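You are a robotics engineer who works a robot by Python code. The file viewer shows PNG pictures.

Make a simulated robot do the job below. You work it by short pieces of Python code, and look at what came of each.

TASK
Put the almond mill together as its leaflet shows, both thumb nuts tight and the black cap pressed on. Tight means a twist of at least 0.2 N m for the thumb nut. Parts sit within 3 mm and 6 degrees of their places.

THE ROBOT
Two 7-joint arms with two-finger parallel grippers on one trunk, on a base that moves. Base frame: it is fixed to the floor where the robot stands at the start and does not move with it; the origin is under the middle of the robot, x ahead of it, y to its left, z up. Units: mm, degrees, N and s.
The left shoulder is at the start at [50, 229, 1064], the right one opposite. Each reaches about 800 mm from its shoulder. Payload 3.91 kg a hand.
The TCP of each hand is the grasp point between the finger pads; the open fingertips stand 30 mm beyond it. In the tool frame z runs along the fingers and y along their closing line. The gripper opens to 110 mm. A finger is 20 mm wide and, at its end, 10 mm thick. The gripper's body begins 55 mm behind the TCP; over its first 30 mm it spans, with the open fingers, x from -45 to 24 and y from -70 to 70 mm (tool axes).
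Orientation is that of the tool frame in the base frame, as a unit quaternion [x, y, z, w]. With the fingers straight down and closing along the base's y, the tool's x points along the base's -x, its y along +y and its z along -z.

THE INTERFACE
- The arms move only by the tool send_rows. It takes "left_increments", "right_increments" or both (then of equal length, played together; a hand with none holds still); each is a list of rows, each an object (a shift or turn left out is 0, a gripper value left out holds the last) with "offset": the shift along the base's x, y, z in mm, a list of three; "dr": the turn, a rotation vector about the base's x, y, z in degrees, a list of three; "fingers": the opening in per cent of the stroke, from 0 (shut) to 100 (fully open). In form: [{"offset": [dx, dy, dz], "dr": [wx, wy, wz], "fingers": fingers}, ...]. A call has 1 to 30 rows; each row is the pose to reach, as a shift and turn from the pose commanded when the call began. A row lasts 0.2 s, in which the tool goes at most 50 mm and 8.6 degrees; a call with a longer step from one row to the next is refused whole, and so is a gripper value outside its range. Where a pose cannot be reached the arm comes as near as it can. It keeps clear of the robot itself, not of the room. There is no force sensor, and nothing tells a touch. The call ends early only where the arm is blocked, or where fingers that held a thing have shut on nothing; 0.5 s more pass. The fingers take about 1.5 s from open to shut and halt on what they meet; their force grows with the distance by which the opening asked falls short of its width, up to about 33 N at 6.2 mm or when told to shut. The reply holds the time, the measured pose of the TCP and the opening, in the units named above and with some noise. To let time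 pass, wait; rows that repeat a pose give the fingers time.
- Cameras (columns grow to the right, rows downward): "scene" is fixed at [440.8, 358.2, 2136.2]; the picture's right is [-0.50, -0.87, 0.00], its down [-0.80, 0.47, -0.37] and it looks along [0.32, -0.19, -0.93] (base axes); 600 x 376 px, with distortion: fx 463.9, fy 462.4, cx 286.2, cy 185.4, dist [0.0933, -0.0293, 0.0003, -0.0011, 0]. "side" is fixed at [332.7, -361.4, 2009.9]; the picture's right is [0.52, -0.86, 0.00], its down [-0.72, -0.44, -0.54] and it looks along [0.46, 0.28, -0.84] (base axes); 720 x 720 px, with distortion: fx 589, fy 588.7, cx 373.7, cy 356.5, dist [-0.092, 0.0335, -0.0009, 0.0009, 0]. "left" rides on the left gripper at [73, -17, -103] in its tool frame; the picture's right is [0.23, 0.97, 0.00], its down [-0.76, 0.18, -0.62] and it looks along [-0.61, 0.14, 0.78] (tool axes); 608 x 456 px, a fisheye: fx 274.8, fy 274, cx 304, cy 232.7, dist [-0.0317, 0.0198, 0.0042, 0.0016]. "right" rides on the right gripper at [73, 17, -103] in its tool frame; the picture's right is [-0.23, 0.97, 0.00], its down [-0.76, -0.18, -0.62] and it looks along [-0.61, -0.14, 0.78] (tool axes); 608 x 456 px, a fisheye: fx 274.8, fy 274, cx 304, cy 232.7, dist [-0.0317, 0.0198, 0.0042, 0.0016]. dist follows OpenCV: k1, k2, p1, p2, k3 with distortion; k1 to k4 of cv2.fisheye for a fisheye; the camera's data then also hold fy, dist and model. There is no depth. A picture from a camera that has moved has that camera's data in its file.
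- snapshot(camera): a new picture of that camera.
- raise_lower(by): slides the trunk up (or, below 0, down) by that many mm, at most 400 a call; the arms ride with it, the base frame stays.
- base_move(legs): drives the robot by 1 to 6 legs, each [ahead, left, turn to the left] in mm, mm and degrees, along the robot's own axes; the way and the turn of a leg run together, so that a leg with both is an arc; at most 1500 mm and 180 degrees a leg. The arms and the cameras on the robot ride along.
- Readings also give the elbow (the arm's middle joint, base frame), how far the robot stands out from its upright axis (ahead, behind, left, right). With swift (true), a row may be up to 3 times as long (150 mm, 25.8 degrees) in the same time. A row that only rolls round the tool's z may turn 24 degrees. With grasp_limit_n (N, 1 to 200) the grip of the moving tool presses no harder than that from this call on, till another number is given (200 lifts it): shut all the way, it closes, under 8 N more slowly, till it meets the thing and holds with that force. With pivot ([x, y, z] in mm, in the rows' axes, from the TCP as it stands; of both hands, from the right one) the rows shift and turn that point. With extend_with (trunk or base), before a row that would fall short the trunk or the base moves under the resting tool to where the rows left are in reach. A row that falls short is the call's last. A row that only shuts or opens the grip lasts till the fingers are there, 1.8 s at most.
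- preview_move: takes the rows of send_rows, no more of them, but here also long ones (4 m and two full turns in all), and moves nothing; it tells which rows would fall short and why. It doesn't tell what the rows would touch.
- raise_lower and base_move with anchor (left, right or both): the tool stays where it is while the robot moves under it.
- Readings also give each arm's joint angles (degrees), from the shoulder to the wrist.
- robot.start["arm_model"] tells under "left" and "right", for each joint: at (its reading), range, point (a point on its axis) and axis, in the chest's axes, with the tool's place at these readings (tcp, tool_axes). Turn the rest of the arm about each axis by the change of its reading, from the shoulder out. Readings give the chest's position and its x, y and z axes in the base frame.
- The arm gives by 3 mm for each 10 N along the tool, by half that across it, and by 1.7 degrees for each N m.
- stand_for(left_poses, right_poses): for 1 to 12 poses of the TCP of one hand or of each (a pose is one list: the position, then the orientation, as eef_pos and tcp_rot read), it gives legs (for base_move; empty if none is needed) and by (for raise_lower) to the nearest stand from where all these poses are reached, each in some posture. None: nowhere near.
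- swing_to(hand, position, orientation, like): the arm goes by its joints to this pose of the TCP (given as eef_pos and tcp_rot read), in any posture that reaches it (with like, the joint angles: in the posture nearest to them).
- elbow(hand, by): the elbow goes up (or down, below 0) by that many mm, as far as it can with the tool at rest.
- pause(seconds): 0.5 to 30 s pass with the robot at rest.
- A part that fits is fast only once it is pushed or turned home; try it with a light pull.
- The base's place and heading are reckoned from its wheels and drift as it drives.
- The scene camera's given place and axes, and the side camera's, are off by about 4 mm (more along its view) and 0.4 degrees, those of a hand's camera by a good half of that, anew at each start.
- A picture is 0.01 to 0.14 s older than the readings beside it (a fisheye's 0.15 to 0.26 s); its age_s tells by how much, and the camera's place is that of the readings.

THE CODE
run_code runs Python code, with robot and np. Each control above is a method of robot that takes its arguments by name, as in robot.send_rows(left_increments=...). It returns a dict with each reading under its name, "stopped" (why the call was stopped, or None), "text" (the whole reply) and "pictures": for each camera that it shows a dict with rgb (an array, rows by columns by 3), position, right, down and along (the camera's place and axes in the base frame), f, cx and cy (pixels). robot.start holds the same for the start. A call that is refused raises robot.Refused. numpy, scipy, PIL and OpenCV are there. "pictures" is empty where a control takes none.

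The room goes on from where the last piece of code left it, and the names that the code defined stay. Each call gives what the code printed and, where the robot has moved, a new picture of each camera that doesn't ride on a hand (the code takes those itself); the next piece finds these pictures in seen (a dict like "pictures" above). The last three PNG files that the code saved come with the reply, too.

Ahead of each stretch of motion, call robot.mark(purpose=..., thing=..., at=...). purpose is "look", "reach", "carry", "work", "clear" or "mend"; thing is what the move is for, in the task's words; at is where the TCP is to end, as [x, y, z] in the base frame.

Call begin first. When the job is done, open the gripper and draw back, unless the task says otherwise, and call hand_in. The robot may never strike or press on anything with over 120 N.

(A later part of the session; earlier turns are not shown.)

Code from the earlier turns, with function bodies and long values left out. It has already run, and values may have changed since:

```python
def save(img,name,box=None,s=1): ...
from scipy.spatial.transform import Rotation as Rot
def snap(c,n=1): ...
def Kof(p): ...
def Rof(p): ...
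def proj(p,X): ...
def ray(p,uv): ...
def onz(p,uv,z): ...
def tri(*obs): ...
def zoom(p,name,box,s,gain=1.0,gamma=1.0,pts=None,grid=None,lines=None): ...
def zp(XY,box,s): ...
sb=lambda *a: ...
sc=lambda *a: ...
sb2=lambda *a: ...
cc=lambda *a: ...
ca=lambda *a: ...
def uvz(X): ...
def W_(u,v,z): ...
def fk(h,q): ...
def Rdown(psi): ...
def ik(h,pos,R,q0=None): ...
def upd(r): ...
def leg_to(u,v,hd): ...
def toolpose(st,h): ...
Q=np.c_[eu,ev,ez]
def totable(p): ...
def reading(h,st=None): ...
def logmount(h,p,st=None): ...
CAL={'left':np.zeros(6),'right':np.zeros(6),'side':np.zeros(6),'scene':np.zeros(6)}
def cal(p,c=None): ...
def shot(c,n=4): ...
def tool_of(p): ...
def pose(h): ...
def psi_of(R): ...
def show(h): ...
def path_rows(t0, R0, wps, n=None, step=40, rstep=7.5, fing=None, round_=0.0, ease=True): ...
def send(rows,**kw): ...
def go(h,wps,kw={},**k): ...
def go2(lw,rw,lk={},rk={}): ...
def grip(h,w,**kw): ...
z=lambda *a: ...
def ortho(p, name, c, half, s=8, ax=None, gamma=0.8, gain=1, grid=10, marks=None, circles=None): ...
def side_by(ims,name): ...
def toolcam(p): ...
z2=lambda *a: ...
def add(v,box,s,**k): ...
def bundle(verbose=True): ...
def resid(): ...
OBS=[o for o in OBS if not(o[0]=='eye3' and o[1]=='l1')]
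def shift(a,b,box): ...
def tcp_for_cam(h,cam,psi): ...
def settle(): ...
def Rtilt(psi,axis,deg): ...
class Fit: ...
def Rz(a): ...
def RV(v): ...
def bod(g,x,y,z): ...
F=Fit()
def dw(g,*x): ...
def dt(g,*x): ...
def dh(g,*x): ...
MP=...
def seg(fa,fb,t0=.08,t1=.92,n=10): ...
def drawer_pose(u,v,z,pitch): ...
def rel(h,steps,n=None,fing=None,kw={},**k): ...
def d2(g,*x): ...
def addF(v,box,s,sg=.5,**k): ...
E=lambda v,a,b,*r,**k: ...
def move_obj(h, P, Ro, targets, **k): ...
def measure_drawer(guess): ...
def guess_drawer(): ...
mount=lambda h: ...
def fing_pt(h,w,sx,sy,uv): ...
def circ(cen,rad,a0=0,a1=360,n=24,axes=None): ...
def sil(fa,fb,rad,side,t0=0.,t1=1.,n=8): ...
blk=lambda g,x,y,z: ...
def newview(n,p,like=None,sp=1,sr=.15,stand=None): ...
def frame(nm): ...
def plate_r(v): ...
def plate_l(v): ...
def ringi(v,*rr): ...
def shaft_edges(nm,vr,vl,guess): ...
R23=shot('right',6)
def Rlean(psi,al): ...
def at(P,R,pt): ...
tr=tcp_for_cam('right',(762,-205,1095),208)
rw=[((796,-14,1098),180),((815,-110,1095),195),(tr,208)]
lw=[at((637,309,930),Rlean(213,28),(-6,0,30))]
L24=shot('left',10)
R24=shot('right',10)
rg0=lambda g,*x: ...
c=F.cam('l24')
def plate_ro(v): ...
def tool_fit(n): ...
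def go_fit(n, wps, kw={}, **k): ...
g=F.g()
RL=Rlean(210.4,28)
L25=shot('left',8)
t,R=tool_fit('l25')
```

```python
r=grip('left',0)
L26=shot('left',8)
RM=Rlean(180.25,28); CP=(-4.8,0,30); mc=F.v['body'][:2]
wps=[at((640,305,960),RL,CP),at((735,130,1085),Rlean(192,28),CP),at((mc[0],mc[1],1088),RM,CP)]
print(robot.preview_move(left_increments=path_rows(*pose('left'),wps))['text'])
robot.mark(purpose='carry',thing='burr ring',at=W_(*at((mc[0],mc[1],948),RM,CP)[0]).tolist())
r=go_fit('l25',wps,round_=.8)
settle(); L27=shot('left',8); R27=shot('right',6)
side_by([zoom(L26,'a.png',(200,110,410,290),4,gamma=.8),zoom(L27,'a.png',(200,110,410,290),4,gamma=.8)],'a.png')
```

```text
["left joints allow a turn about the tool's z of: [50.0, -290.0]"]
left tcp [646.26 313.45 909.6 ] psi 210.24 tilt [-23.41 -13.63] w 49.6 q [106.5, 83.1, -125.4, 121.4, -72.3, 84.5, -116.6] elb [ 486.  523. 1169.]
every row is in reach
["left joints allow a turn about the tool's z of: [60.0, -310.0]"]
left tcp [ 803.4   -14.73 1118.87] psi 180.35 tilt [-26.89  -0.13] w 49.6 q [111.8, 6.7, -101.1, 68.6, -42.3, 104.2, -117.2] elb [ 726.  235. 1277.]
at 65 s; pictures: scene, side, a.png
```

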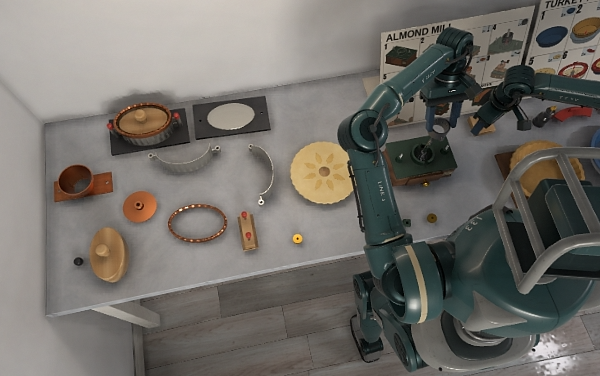

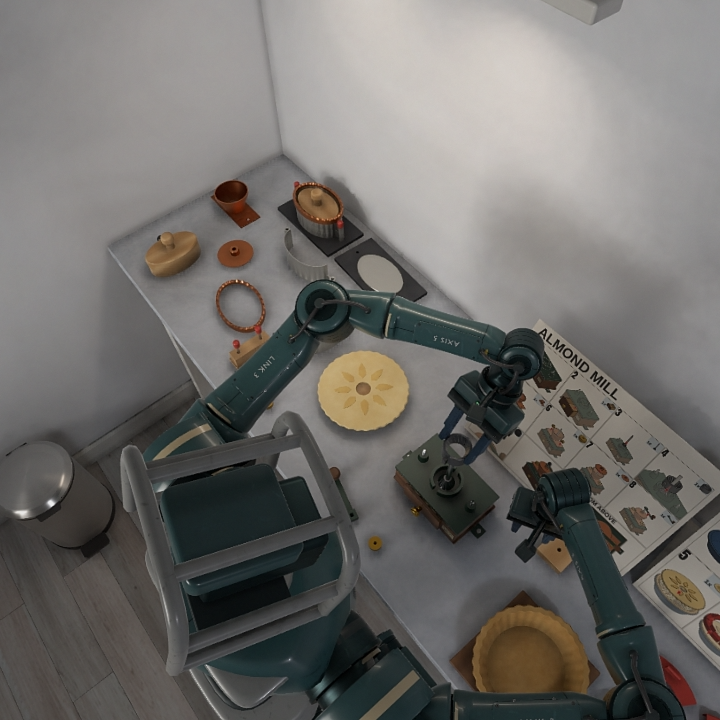

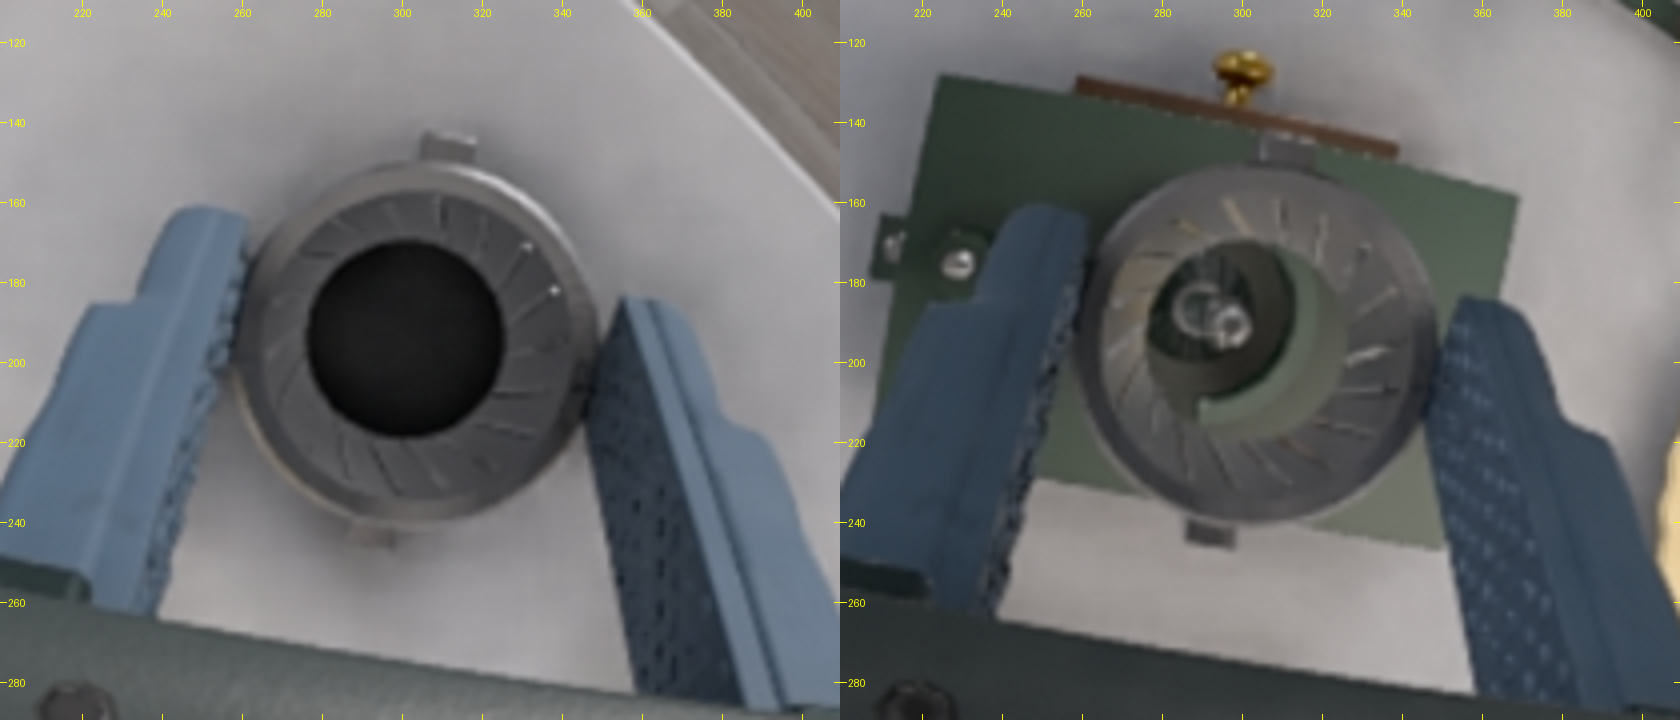

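```python
r=go('left',[at((mc[0],mc[1],968.5),RM,CP)],step=25)
settle(); L28=shot('left',10); R28=shot('right',10); newview('l28',L28); newview('r28',R28,'r24'); t,R=pose('left'); print(t+R@CP)
zoom(L28,'a.png',(140,60,470,290),4,gamma=.7); zoom(R28,'b.png',(380,70,608,320),4.5,gamma=.6)
```

```text
["left joints allow a turn about the tool's z of: [60.0, -310.0]"]
left tcp [806.69  -9.83 994.32] psi 180.44 tilt [-26.84  -0.01] w 49.6 q [101.1, 7.9, -107.2, 73.9, -50.4, 92.0, -119.5] elb [ 741.  241. 1219.]
[796.74  -9.84 965.87]
at 67 s; pictures: scene, side, a.png, b.png
```

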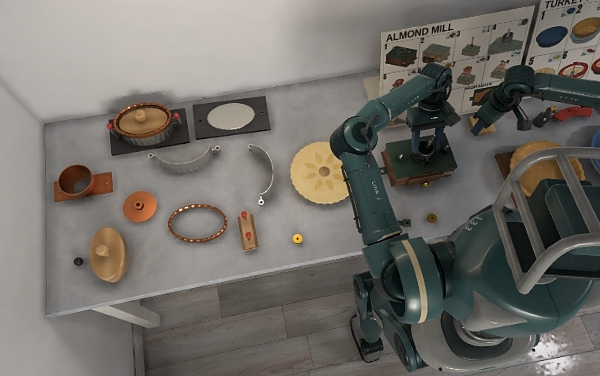

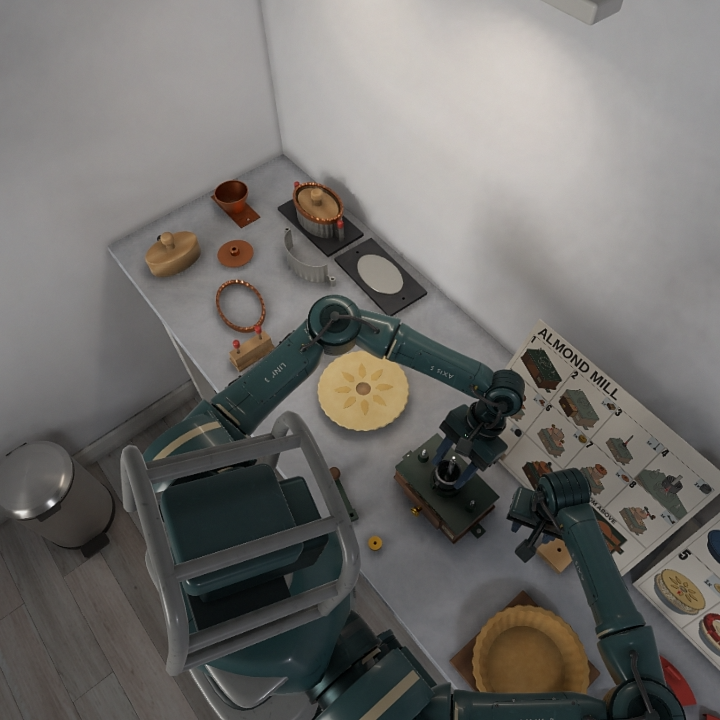

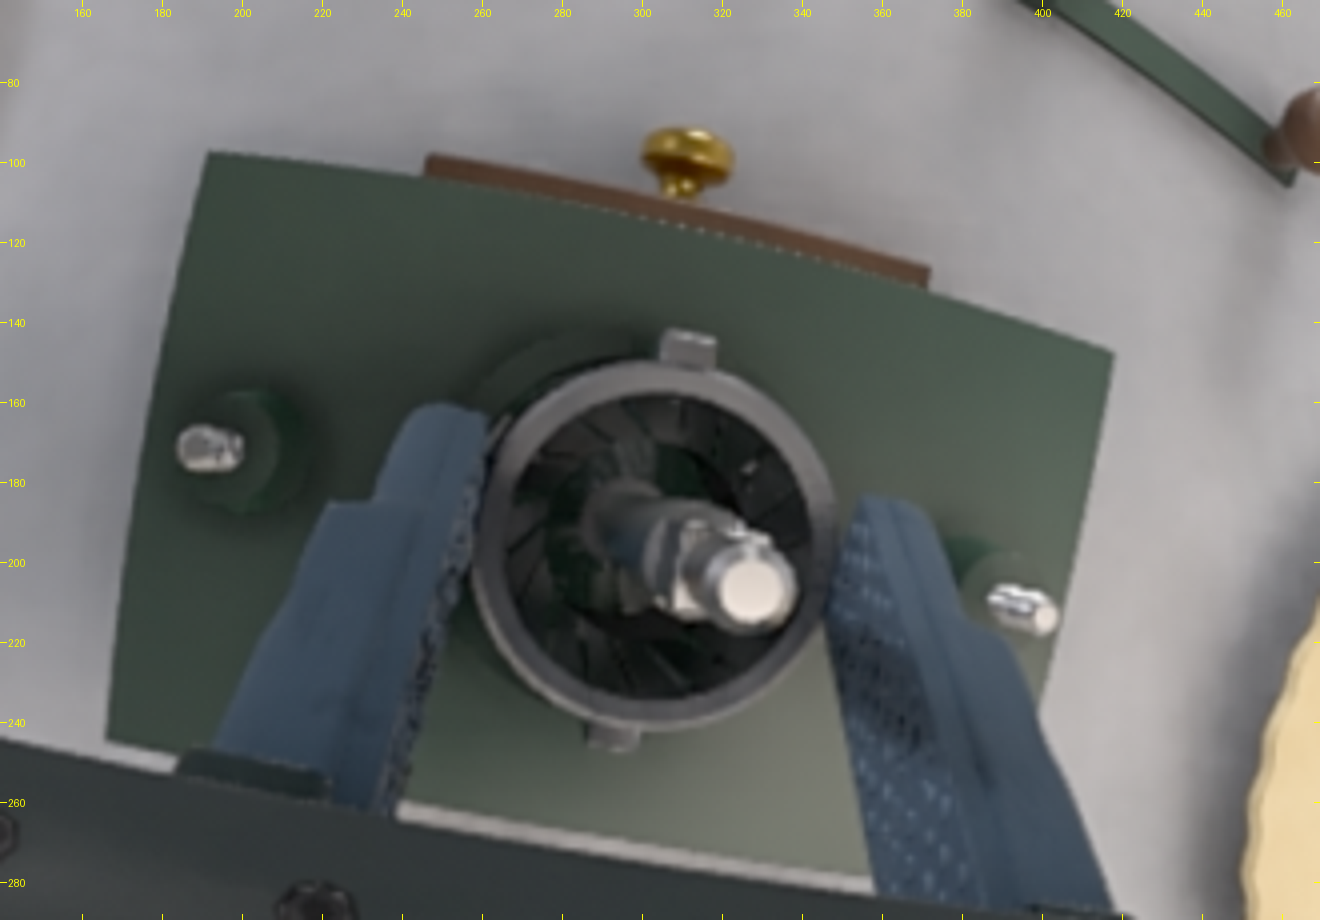

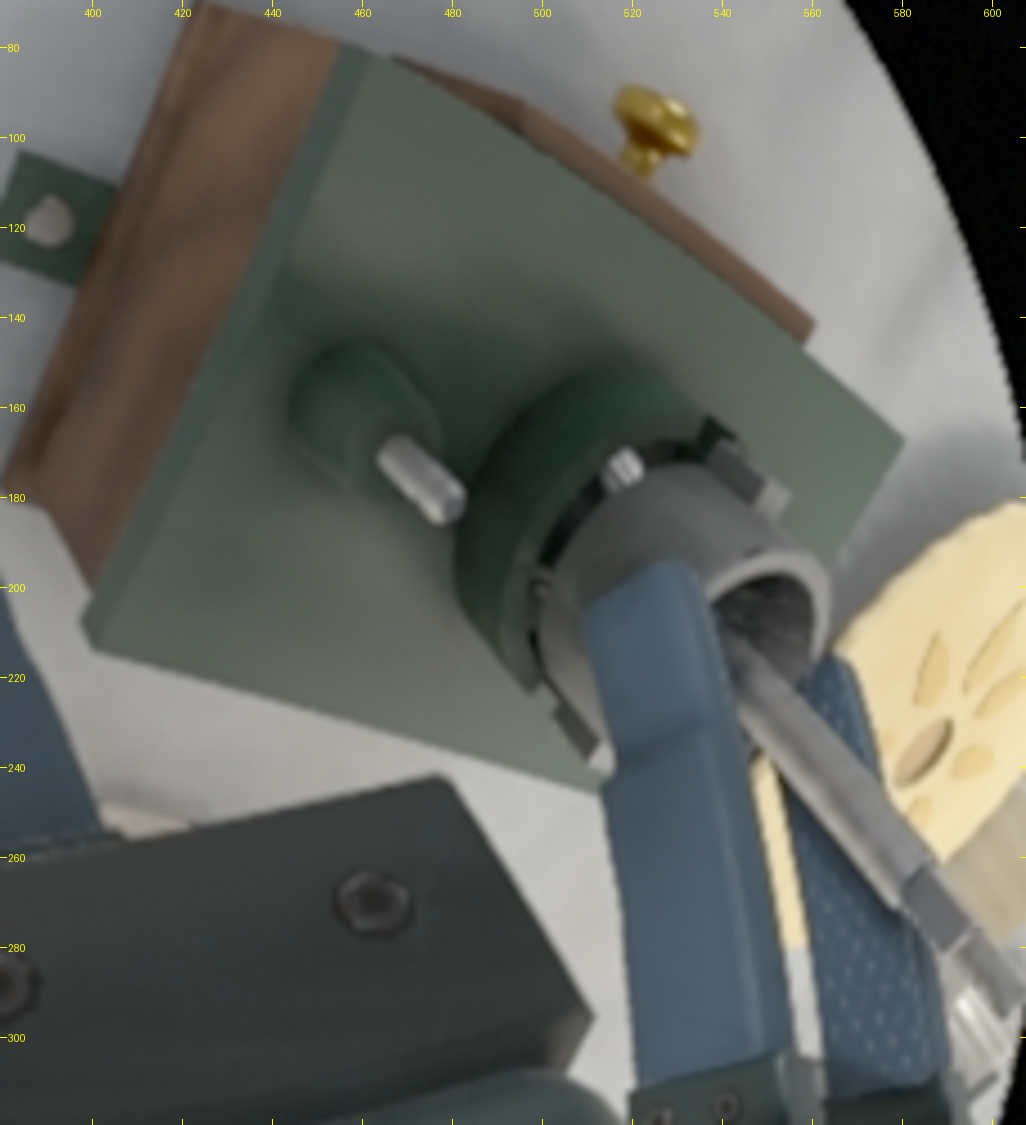

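```python
def plate_lt(v): E(v,'FR','FL',.02,.2);E(v,'FR','FL',.8,.98);E(v,'FR','BR',.03,.97);E(v,'FL','BL',.03,.45);E(v,'BR','BL',.35,.78)
def ring_edges(nm,vl,vr,guess,low=True):
    F.par(**{nm:(guess,np.array([4,4,4,.5,.5,2]))}); fw,ax=frame(nm)
    F.edge(vl,circ(lambda g:fw(g,0,0,g.Hr),lambda g:g.Rr,110,250,12,ax),.3);F.edge(vl,circ(lambda g:fw(g,0,0,g.Hr),lambda g:g.Rr,-70,70,12,ax),.3); F.edge(vl,circ(lambda g:fw(g,0,0,g.Hr),lambda g:g.Rin,0,345,24,ax),.25)
    if low: F.edge(vr,circ(lambda g:fw(g,0,0,0),lambda g:g.Rr,205,330,12,ax),.35)
    F.edge(vr,circ(lambda g:fw(g,0,0,g.Hr),lambda g:g.Rin,150,225,8,ax),.35)
    for s in(-1,1):
        for sy in(-1,1): F.edge(vl,seg(lambda g,s=s,sy=sy:fw(g,s*28,sy*g.Wl,g.Hl),lambda g,s=s,sy=sy:fw(g,s*29.7,sy*g.Wl,g.Hl),0,1,3),.4)
    return fw
addF('l28',(140,60),4,.5,FR=(207,150),FL=(1115,353),BR=(105,740)); addF('l28',(140,60),4,.7,sL=(1041,617),sR=(195,448))
F.solve(free=['e_l28'],views=['l28'])
plate_lt('l28'); v='r28'; E(v,'FR','FL',.12,.97);E(v,'FL','BL',.03,.25);E(v,'BR','BL',.03,.75);E(v,'FR','BR',.1,.9); F.edge(v,circ(MP['col'],lambda g:g.ro,195,345,12),.35)
t,R=tool_fit('l28'); P_=t+R@CP
fw=ring_edges('rg1','l28','r28',[P_[0],P_[1],P_[2]-18.6,0,0,0.4])
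for rg in [2.2,1.2]: F.search(rg,views=['l28','r28']); F.solve()
F.rep('c_left c_right body rg1 Rr Hr Wl sv e_l28 e_r28'); g=F.g(); print(fw(g,0,0,0)-MP['col'](g))
side_by([F.draw('l28','a.png',(160,80,430,290),3.5,gamma=.7),F.draw('r28','a.png',(390,70,608,280),3.5,gamma=.6)],'a.png')
```

```text
cost 3.4 n 10
cost 615.5 n 2076
cost 610.1 n 2081
  c_left [-0.98 -0.26  2.8  -0.07  0.02 -0.01] +- [0.36 0.41 0.63 0.08 0.06 0.06]
  c_right [ 2.35 -1.21  1.06 -0.02 -0.38 -0.01] +- [0.38 0.45 0.68 0.08 0.07 0.06]
  body [794.84 -12.79 861.54   0.23] +- [0.36 0.33 0.69 0.07]
  rg1 [796.54 -10.16 946.04   0.16   0.09   1.38] +- [0.41 0.41 0.67 0.42 0.44 0.18]
  Rr [24.92] +- [0.08]
  Hr [27.29] +- [0.25]
  Wl [3.8] +- [0.08]
  sv [65.94] +- [0.29]
  e_l28 [-0.29 -0.46  0.29 -0.09  0.08  0.06] +- [0.5  0.49 0.37 0.11 0.11 0.08]
  e_r28 [ 0.17  0.21  0.28  0.08 -0.01 -0.01] +- [0.39 0.5  0.51 0.11 0.1  0.08]
[1.7  2.63 2.47]
at 67 s; pictures: a.png
```

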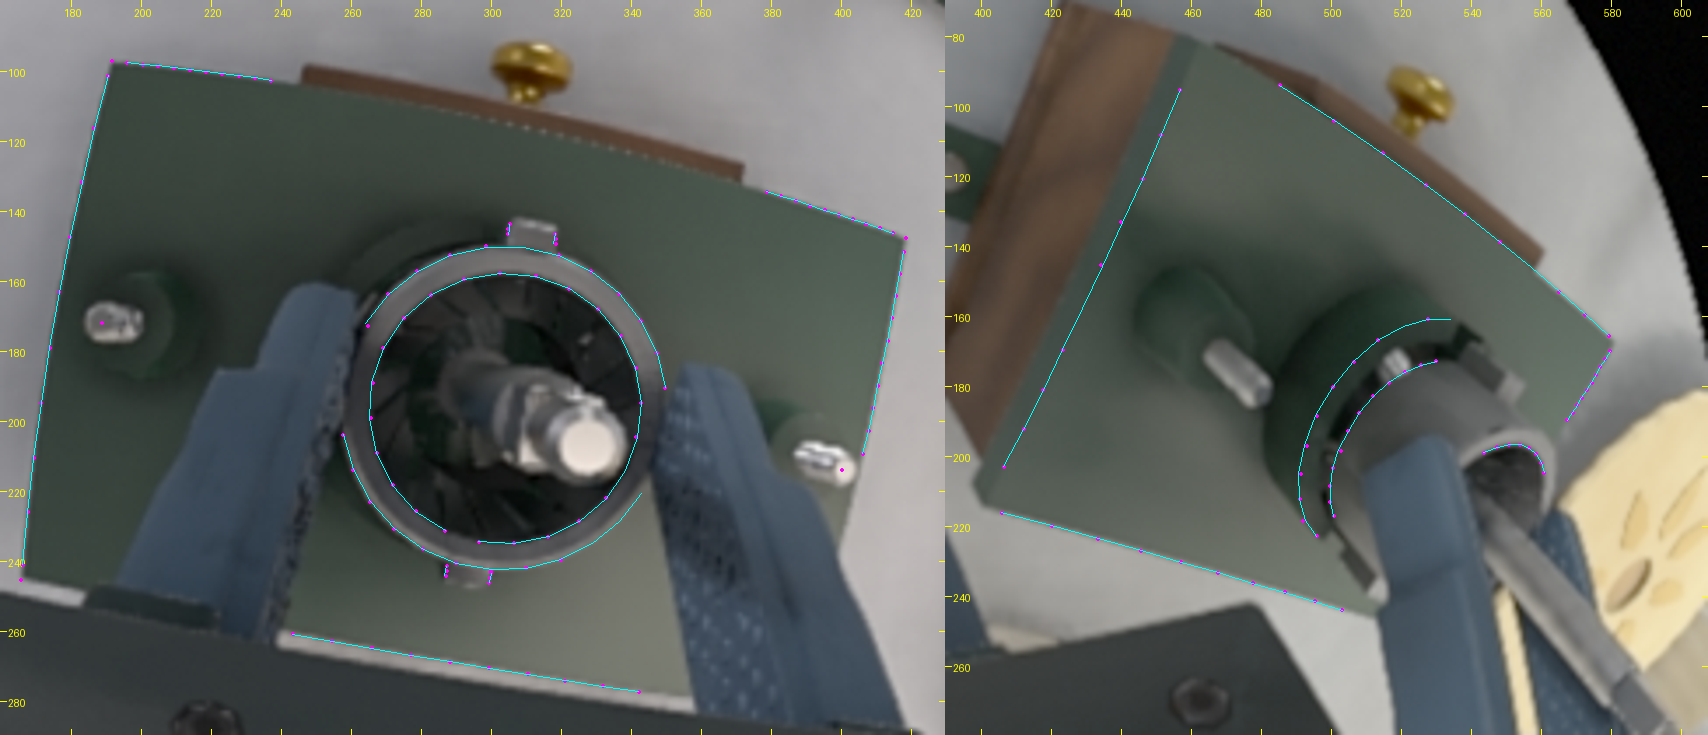

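```python
CMD={'left':np.zeros(6),'right':np.zeros(6)}   # summed tracking error (reached - asked) since now
def send(rows,**kw):
    before={h:pose(h) for h in rows}
    r=upd(robot.send_rows(**{h+'_increments':v for h,v in rows.items()},**kw))
    extra=[l for l in r['text'].split('\n') if not l.startswith(('clock','left_','right_','trunk travel','robot x','stands out','chest'))]
    if extra: print(extra)
    for h in rows:
        show(h); t,R=pose(h); last=rows[h][-1]
        e=np.r_[t-before[h][0]-Q.T@np.array(last.get('offset',[0,0,0])),np.degrees(Rot.from_matrix(R@(RV(Q.T@np.array(last.get('dr',[0,0,0.])))@before[h][1]).T).as_rotvec())]
        CMD[h]+=e; print('   miss',e,'sum',CMD[h])
    return r
nv=[30]
def track(ref,edges,P,Ro,rng=(2.5,1.2),do_settle=True):
    # new picture of the holding hand; the held part is fixed in that camera
    if do_settle: settle()
    h=F.views[ref][0]['name']; nv[0]+=1; n=h[0]+str(nv[0]); newview(n,shot(h,8),ref,stand=F.views[ref][1]); F.mu['e_'+n]=F.v['e_'+ref].copy(); F.sg['e_'+n]*=.7; edges(n)
    for rg in rng: F.search(rg,views=[n]); F.solve(free=['e_'+n],views=[n])
    a,b=F.cam(ref),F.cam(n); dR=Rof(b).T@Rof(a); P2=b['position']+dR@(P-a['position']); R2=dR@Ro
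    print(n,'part at',P2,'rot',np.degrees(Rot.from_matrix(R2).as_rotvec()),'e',F.v['e_'+n]); return P2,R2,n
P1=fw(g,0,0,0); Ro1=RV([g.rg1[3],g.rg1[4],0])@Rz(g.rg1[5]); mc=g.body[:2].copy()
r=move_obj('left',P1,Ro1,[((mc[0],mc[1],945.3),Rz(.25))],n=3)
P2,R2,n=track('l28',plate_lt,P1,Ro1); print(P2-MP['col'](g))
```

```text
["left joints allow a turn about the tool's z of: [60.0, -310.0]"]
left tcp [804.39 -12.62 994.9 ] psi 179.17 tilt [-26.87   0.13] w 49.6 q [101.0, 7.7, -106.9, 74.1, -50.6, 92.1, -120.2] elb [ 742.  243. 1218.]
   miss [-0.39 -0.06  1.01 -0.24  0.11  0.09] sum [-0.39 -0.06  1.01 -0.24  0.11  0.09]
cost 59.6 n 50
cost 13.7 n 42
l31 part at [794.67 -12.22 945.58] rot [-0.18  0.1   0.24] e [ 0.27 -0.11  1.1  -0.05  0.03 -0.02]
[-0.17  0.57  2.01]
at 69 s; pictures: scene, side
```

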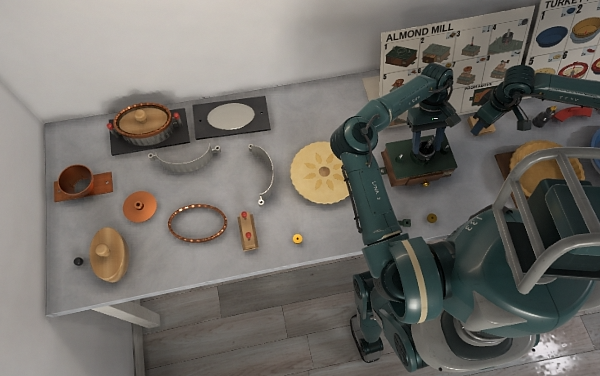

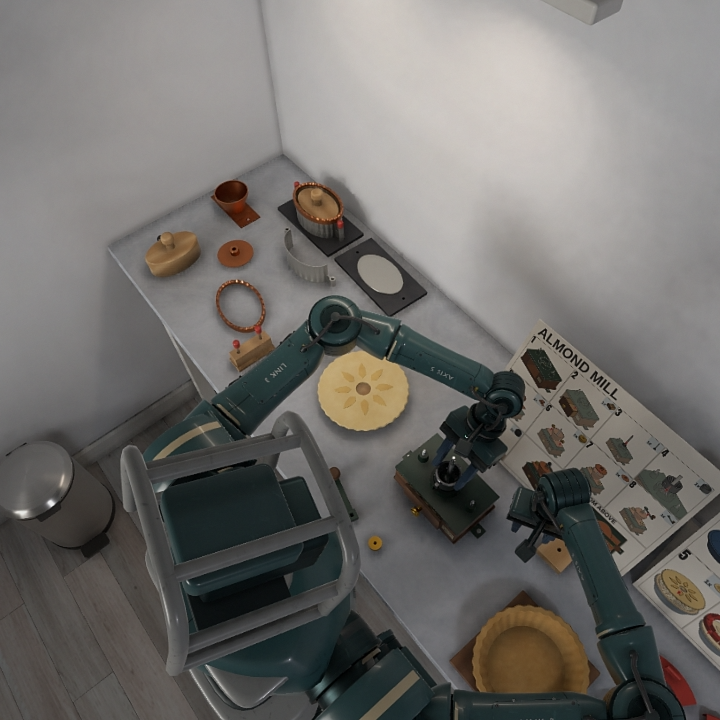

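```python
r=rel('left',[(0,-.8,-1),(0,-.8,-6)],n=4)
P2,R2,n=track('l28',plate_lt,P1,Ro1); print(P2-MP['col'](g)); print('slip',shift(L28,F.views[n][0],(296,138,326,160)))
zoom(shot('right',6),'a.png',(470,130,600,260),7,gamma=.6)
```

```text
["left joints allow a turn about the tool's z of: [60.0, -310.0]"]
left tcp [804.28 -13.51 992.15] psi 178.99 tilt [-26.85  -0.04] w 49.7 q [100.5, 7.5, -106.8, 73.9, -50.8, 91.8, -120.4] elb [ 741.  241. 1216.]
   miss [ 0.   -0.03  3.35 -0.21 -0.04 -0.04] sum [-0.39 -0.09  4.36 -0.46  0.07  0.05]
cost 14.1 n 50
cost 11.2 n 49
l32 part at [794.15 -13.43 943.26] rot [-0.48  0.13  0.19] e [ 0.32 -0.44  0.57 -0.08  0.08 -0.  ]
[-0.69 -0.64 -0.31]
slip [-0.49 -0.06]
at 70 s; pictures: scene, side, a.png
```

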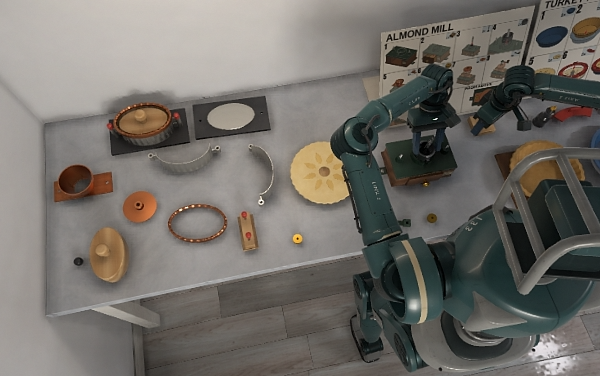

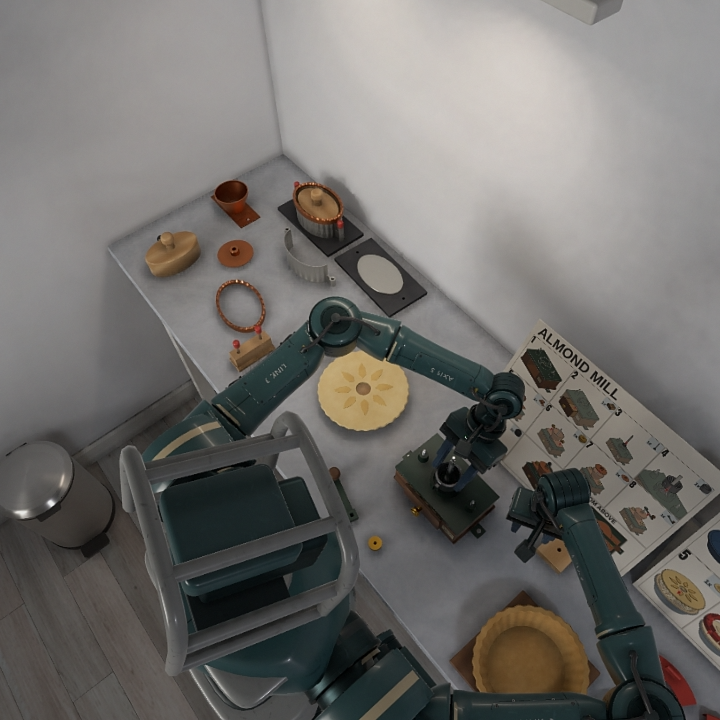

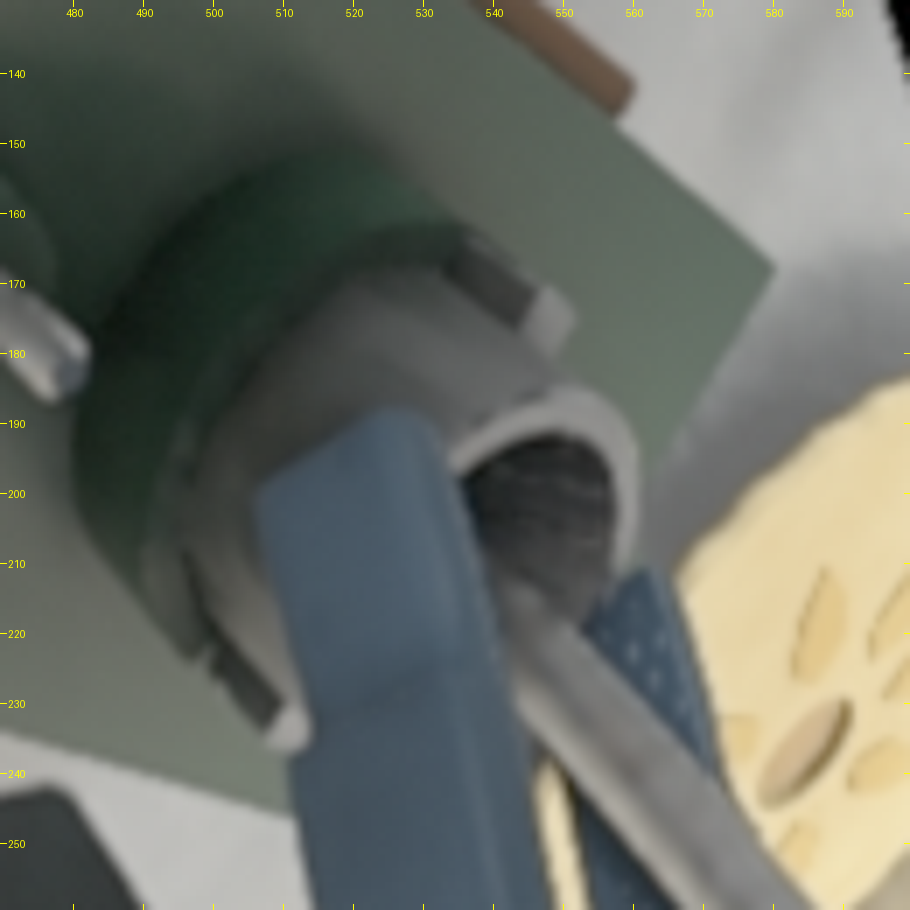

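```python
r=rel('left',[(0,0,2.3),(.7,.8,2.3)],n=3,ease=False)
P2,R2,n=track('l28',plate_lt,P1,Ro1); print(P2-MP['col'](g)); print('slip',shift(L28,F.views[n][0],(296,138,326,160)))
zoom(shot('right',6),'a.png',(470,130,600,260),7,gamma=.6)
```

```text
["left joints allow a turn about the tool's z of: [60.0, -310.0]"]
left tcp [804.77 -13.29 992.39] psi 178.95 tilt [-26.92   0.28] w 49.3 q [100.5, 7.3, -106.8, 73.6, -50.7, 92.2, -120.4] elb [ 740.  242. 1214.]
   miss [-0.16 -0.65 -1.93  0.28  0.03 -0.15] sum [-0.55 -0.74  2.43 -0.17  0.1  -0.1 ]
cost 26.1 n 50
cost 13.5 n 47
l33 part at [794.58 -13.46 942.99] rot [-0.26  0.13  0.15] e [-0.16 -0.8   0.98 -0.13  0.05  0.06]
[-0.25 -0.67 -0.58]
slip [-0.42 -0.06]
at 72 s; pictures: scene, side, a.png
```

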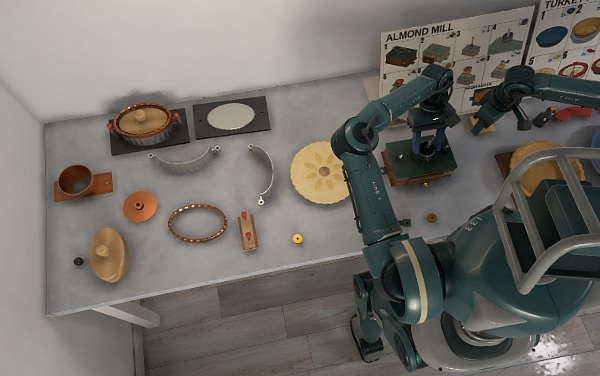

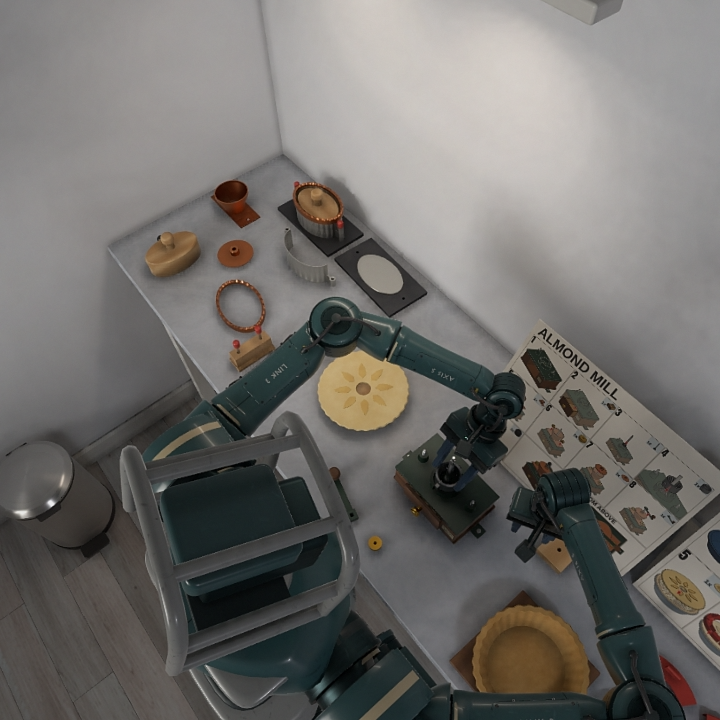

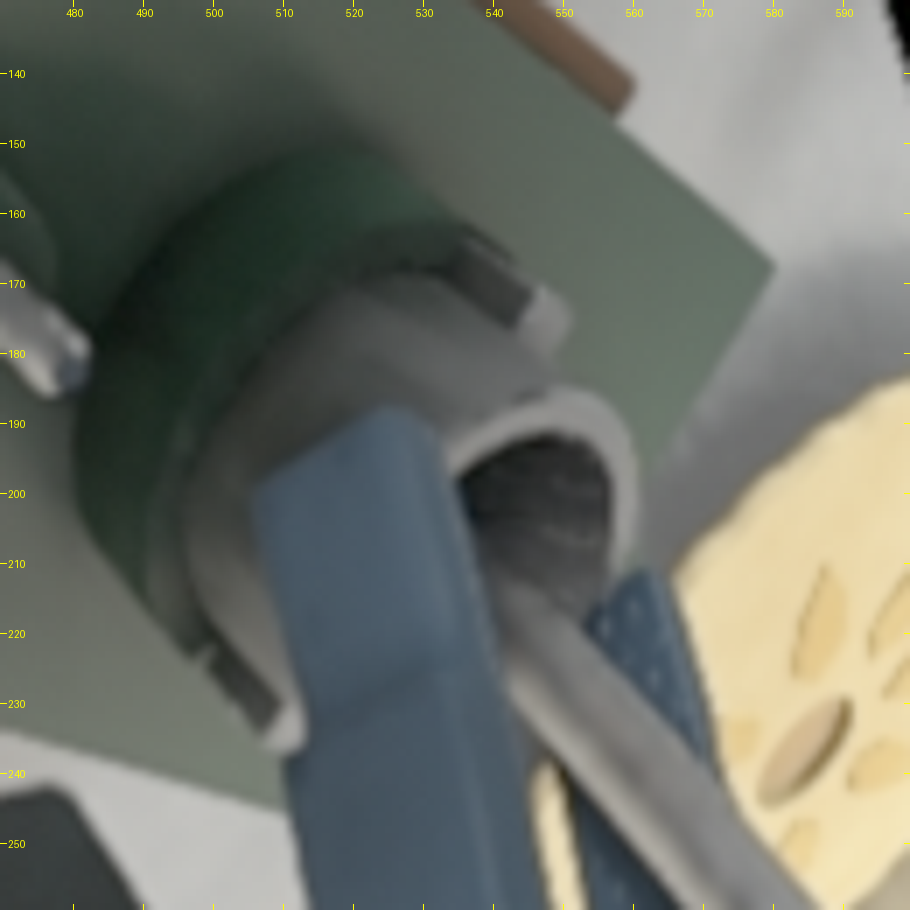

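```python
r=rel('left',[(.1,.9,.3),(.1,.9,-3)],n=4,ease=False,step=2)
P2,R2,n=track('l28',plate_lt,P1,Ro1); print(P2-MP['col'](g)); print('slip',shift(L28,F.views[n][0],(296,138,326,160)))
zoom(shot('right',6),'a.png',(470,130,600,260),7,gamma=.6)
```

```text
["left joints allow a turn about the tool's z of: [60.0, -310.0]"]
left tcp [802.29 -13.86 991.6 ] psi 179.00 tilt [-27.09   0.08] w 49.6 q [100.2, 7.5, -106.9, 73.8, -50.9, 91.9, -120.5] elb [ 743.  241. 1215.]
   miss [-2.77 -1.54  2.31 -0.08  0.27  0.09] sum [-3.32 -2.29  4.73 -0.25  0.38 -0.01]
cost 4.6 n 11
cost 5.9 n 13
l34 part at [793.47 -14.02 943.58] rot [-0.3   0.32  0.17] e [-0.17  0.91 -0.04  0.02  0.06  0.04]
[-1.37 -1.23  0.01]
slip [-1.05  0.07]
at 73 s; pictures: scene, side, a.png
```

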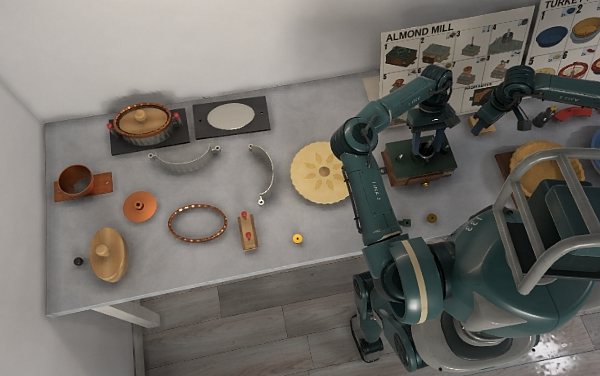

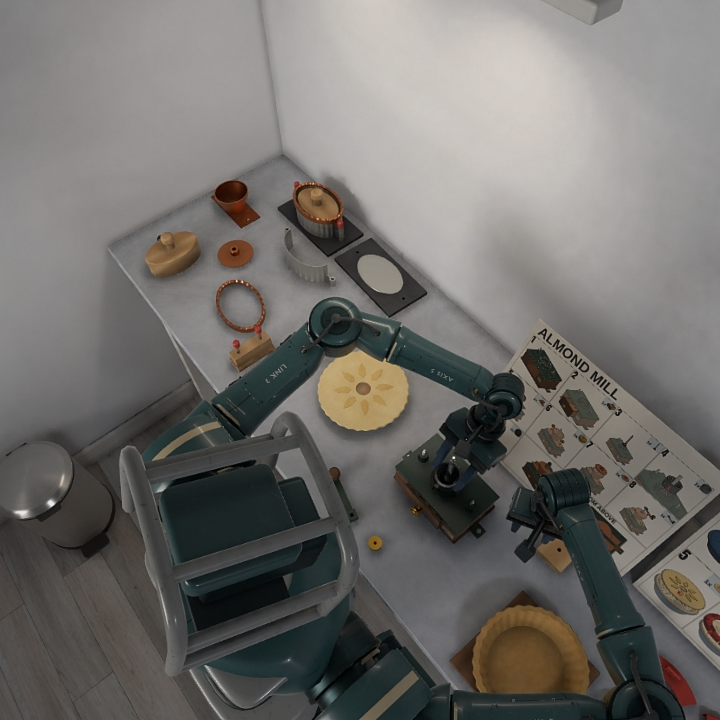

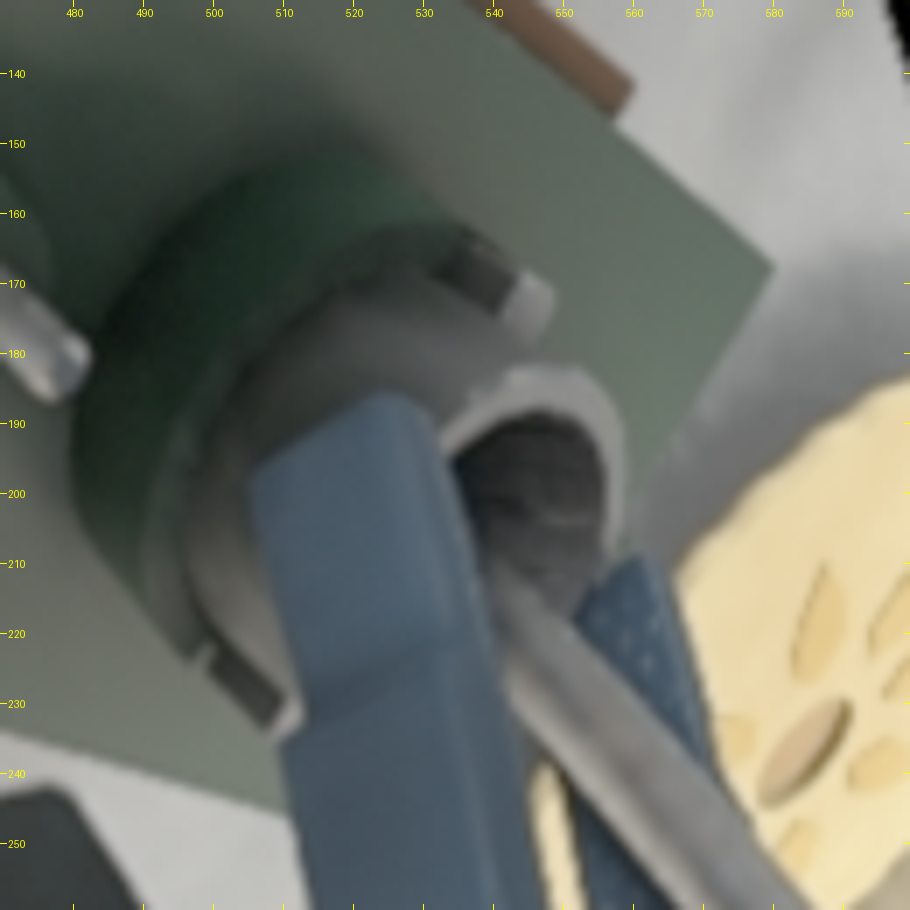

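```python
R34=shot('right',8); L34=shot('left',8)
robot.mark(purpose='mend',thing='burr ring',at=W_(804,-13,997).tolist())
r=rel('left',[(0,0,8)],n=2)
settle(); L35=shot('left',10); R35=shot('right',10); newview('l35',L35,'l28'); newview('r35',R35,'r28')
plate_lt('l35'); v='r35'; E(v,'FR','FL',.12,.97);E(v,'FL','BL',.03,.25);E(v,'BR','BL',.03,.75);E(v,'FR','BR',.1,.9); F.edge(v,circ(MP['col'],lambda g:g.ro,195,345,12),.35)
newview('r23',R23,'r22'); v='r23'; E(v,'FR','BR',.03,.45);E(v,'FR','BR',.72,.92);E(v,'BR','BL',.8,.98);E(v,'FL','BL',.5,.97);E(v,'FR','FL',.25,.75); ringi(v,(70,160),(205,300))
for rg in [3,1.2]: F.search(rg,views=['l35','r35','r23']); F.solve(free=['e_l35','e_r35','e_r23'],views=['l35','r35','r23'])
zc_=MP['col'](g)[2]
side_by([ortho(F.cam(n),None,(795,-13,zc_),(16,36),s=14,gamma=.55,grid=5) for n in ['r23','r24','l20']],'a.png')
zoom(L35,'b.png',(245,130,365,260),8,gamma=.7)
side_by([zoom(R34,'c.png',(480,150,570,250),9,gamma=.55),zoom(R35,'c.png',(480,150,570,250),9,gamma=.55)],'c.png')
```

```text
["left joints allow a turn about the tool's z of: [60.0, -310.0]"]
left tcp [802.77 -13.19 998.2 ] psi 179.15 tilt [-26.83   0.1 ] w 49.5 q [100.9, 7.7, -106.5, 74.0, -50.7, 92.4, -120.0] elb [ 745.  240. 1218.]
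   miss [ 0.57  0.74 -1.28  0.06 -0.36  0.13] sum [-2.75 -1.55  3.45 -0.19  0.01  0.12]
cost 71.4 n 147
cost 55.6 n 146
at 75 s; pictures: scene, side, a.png, b.png, c.png
```

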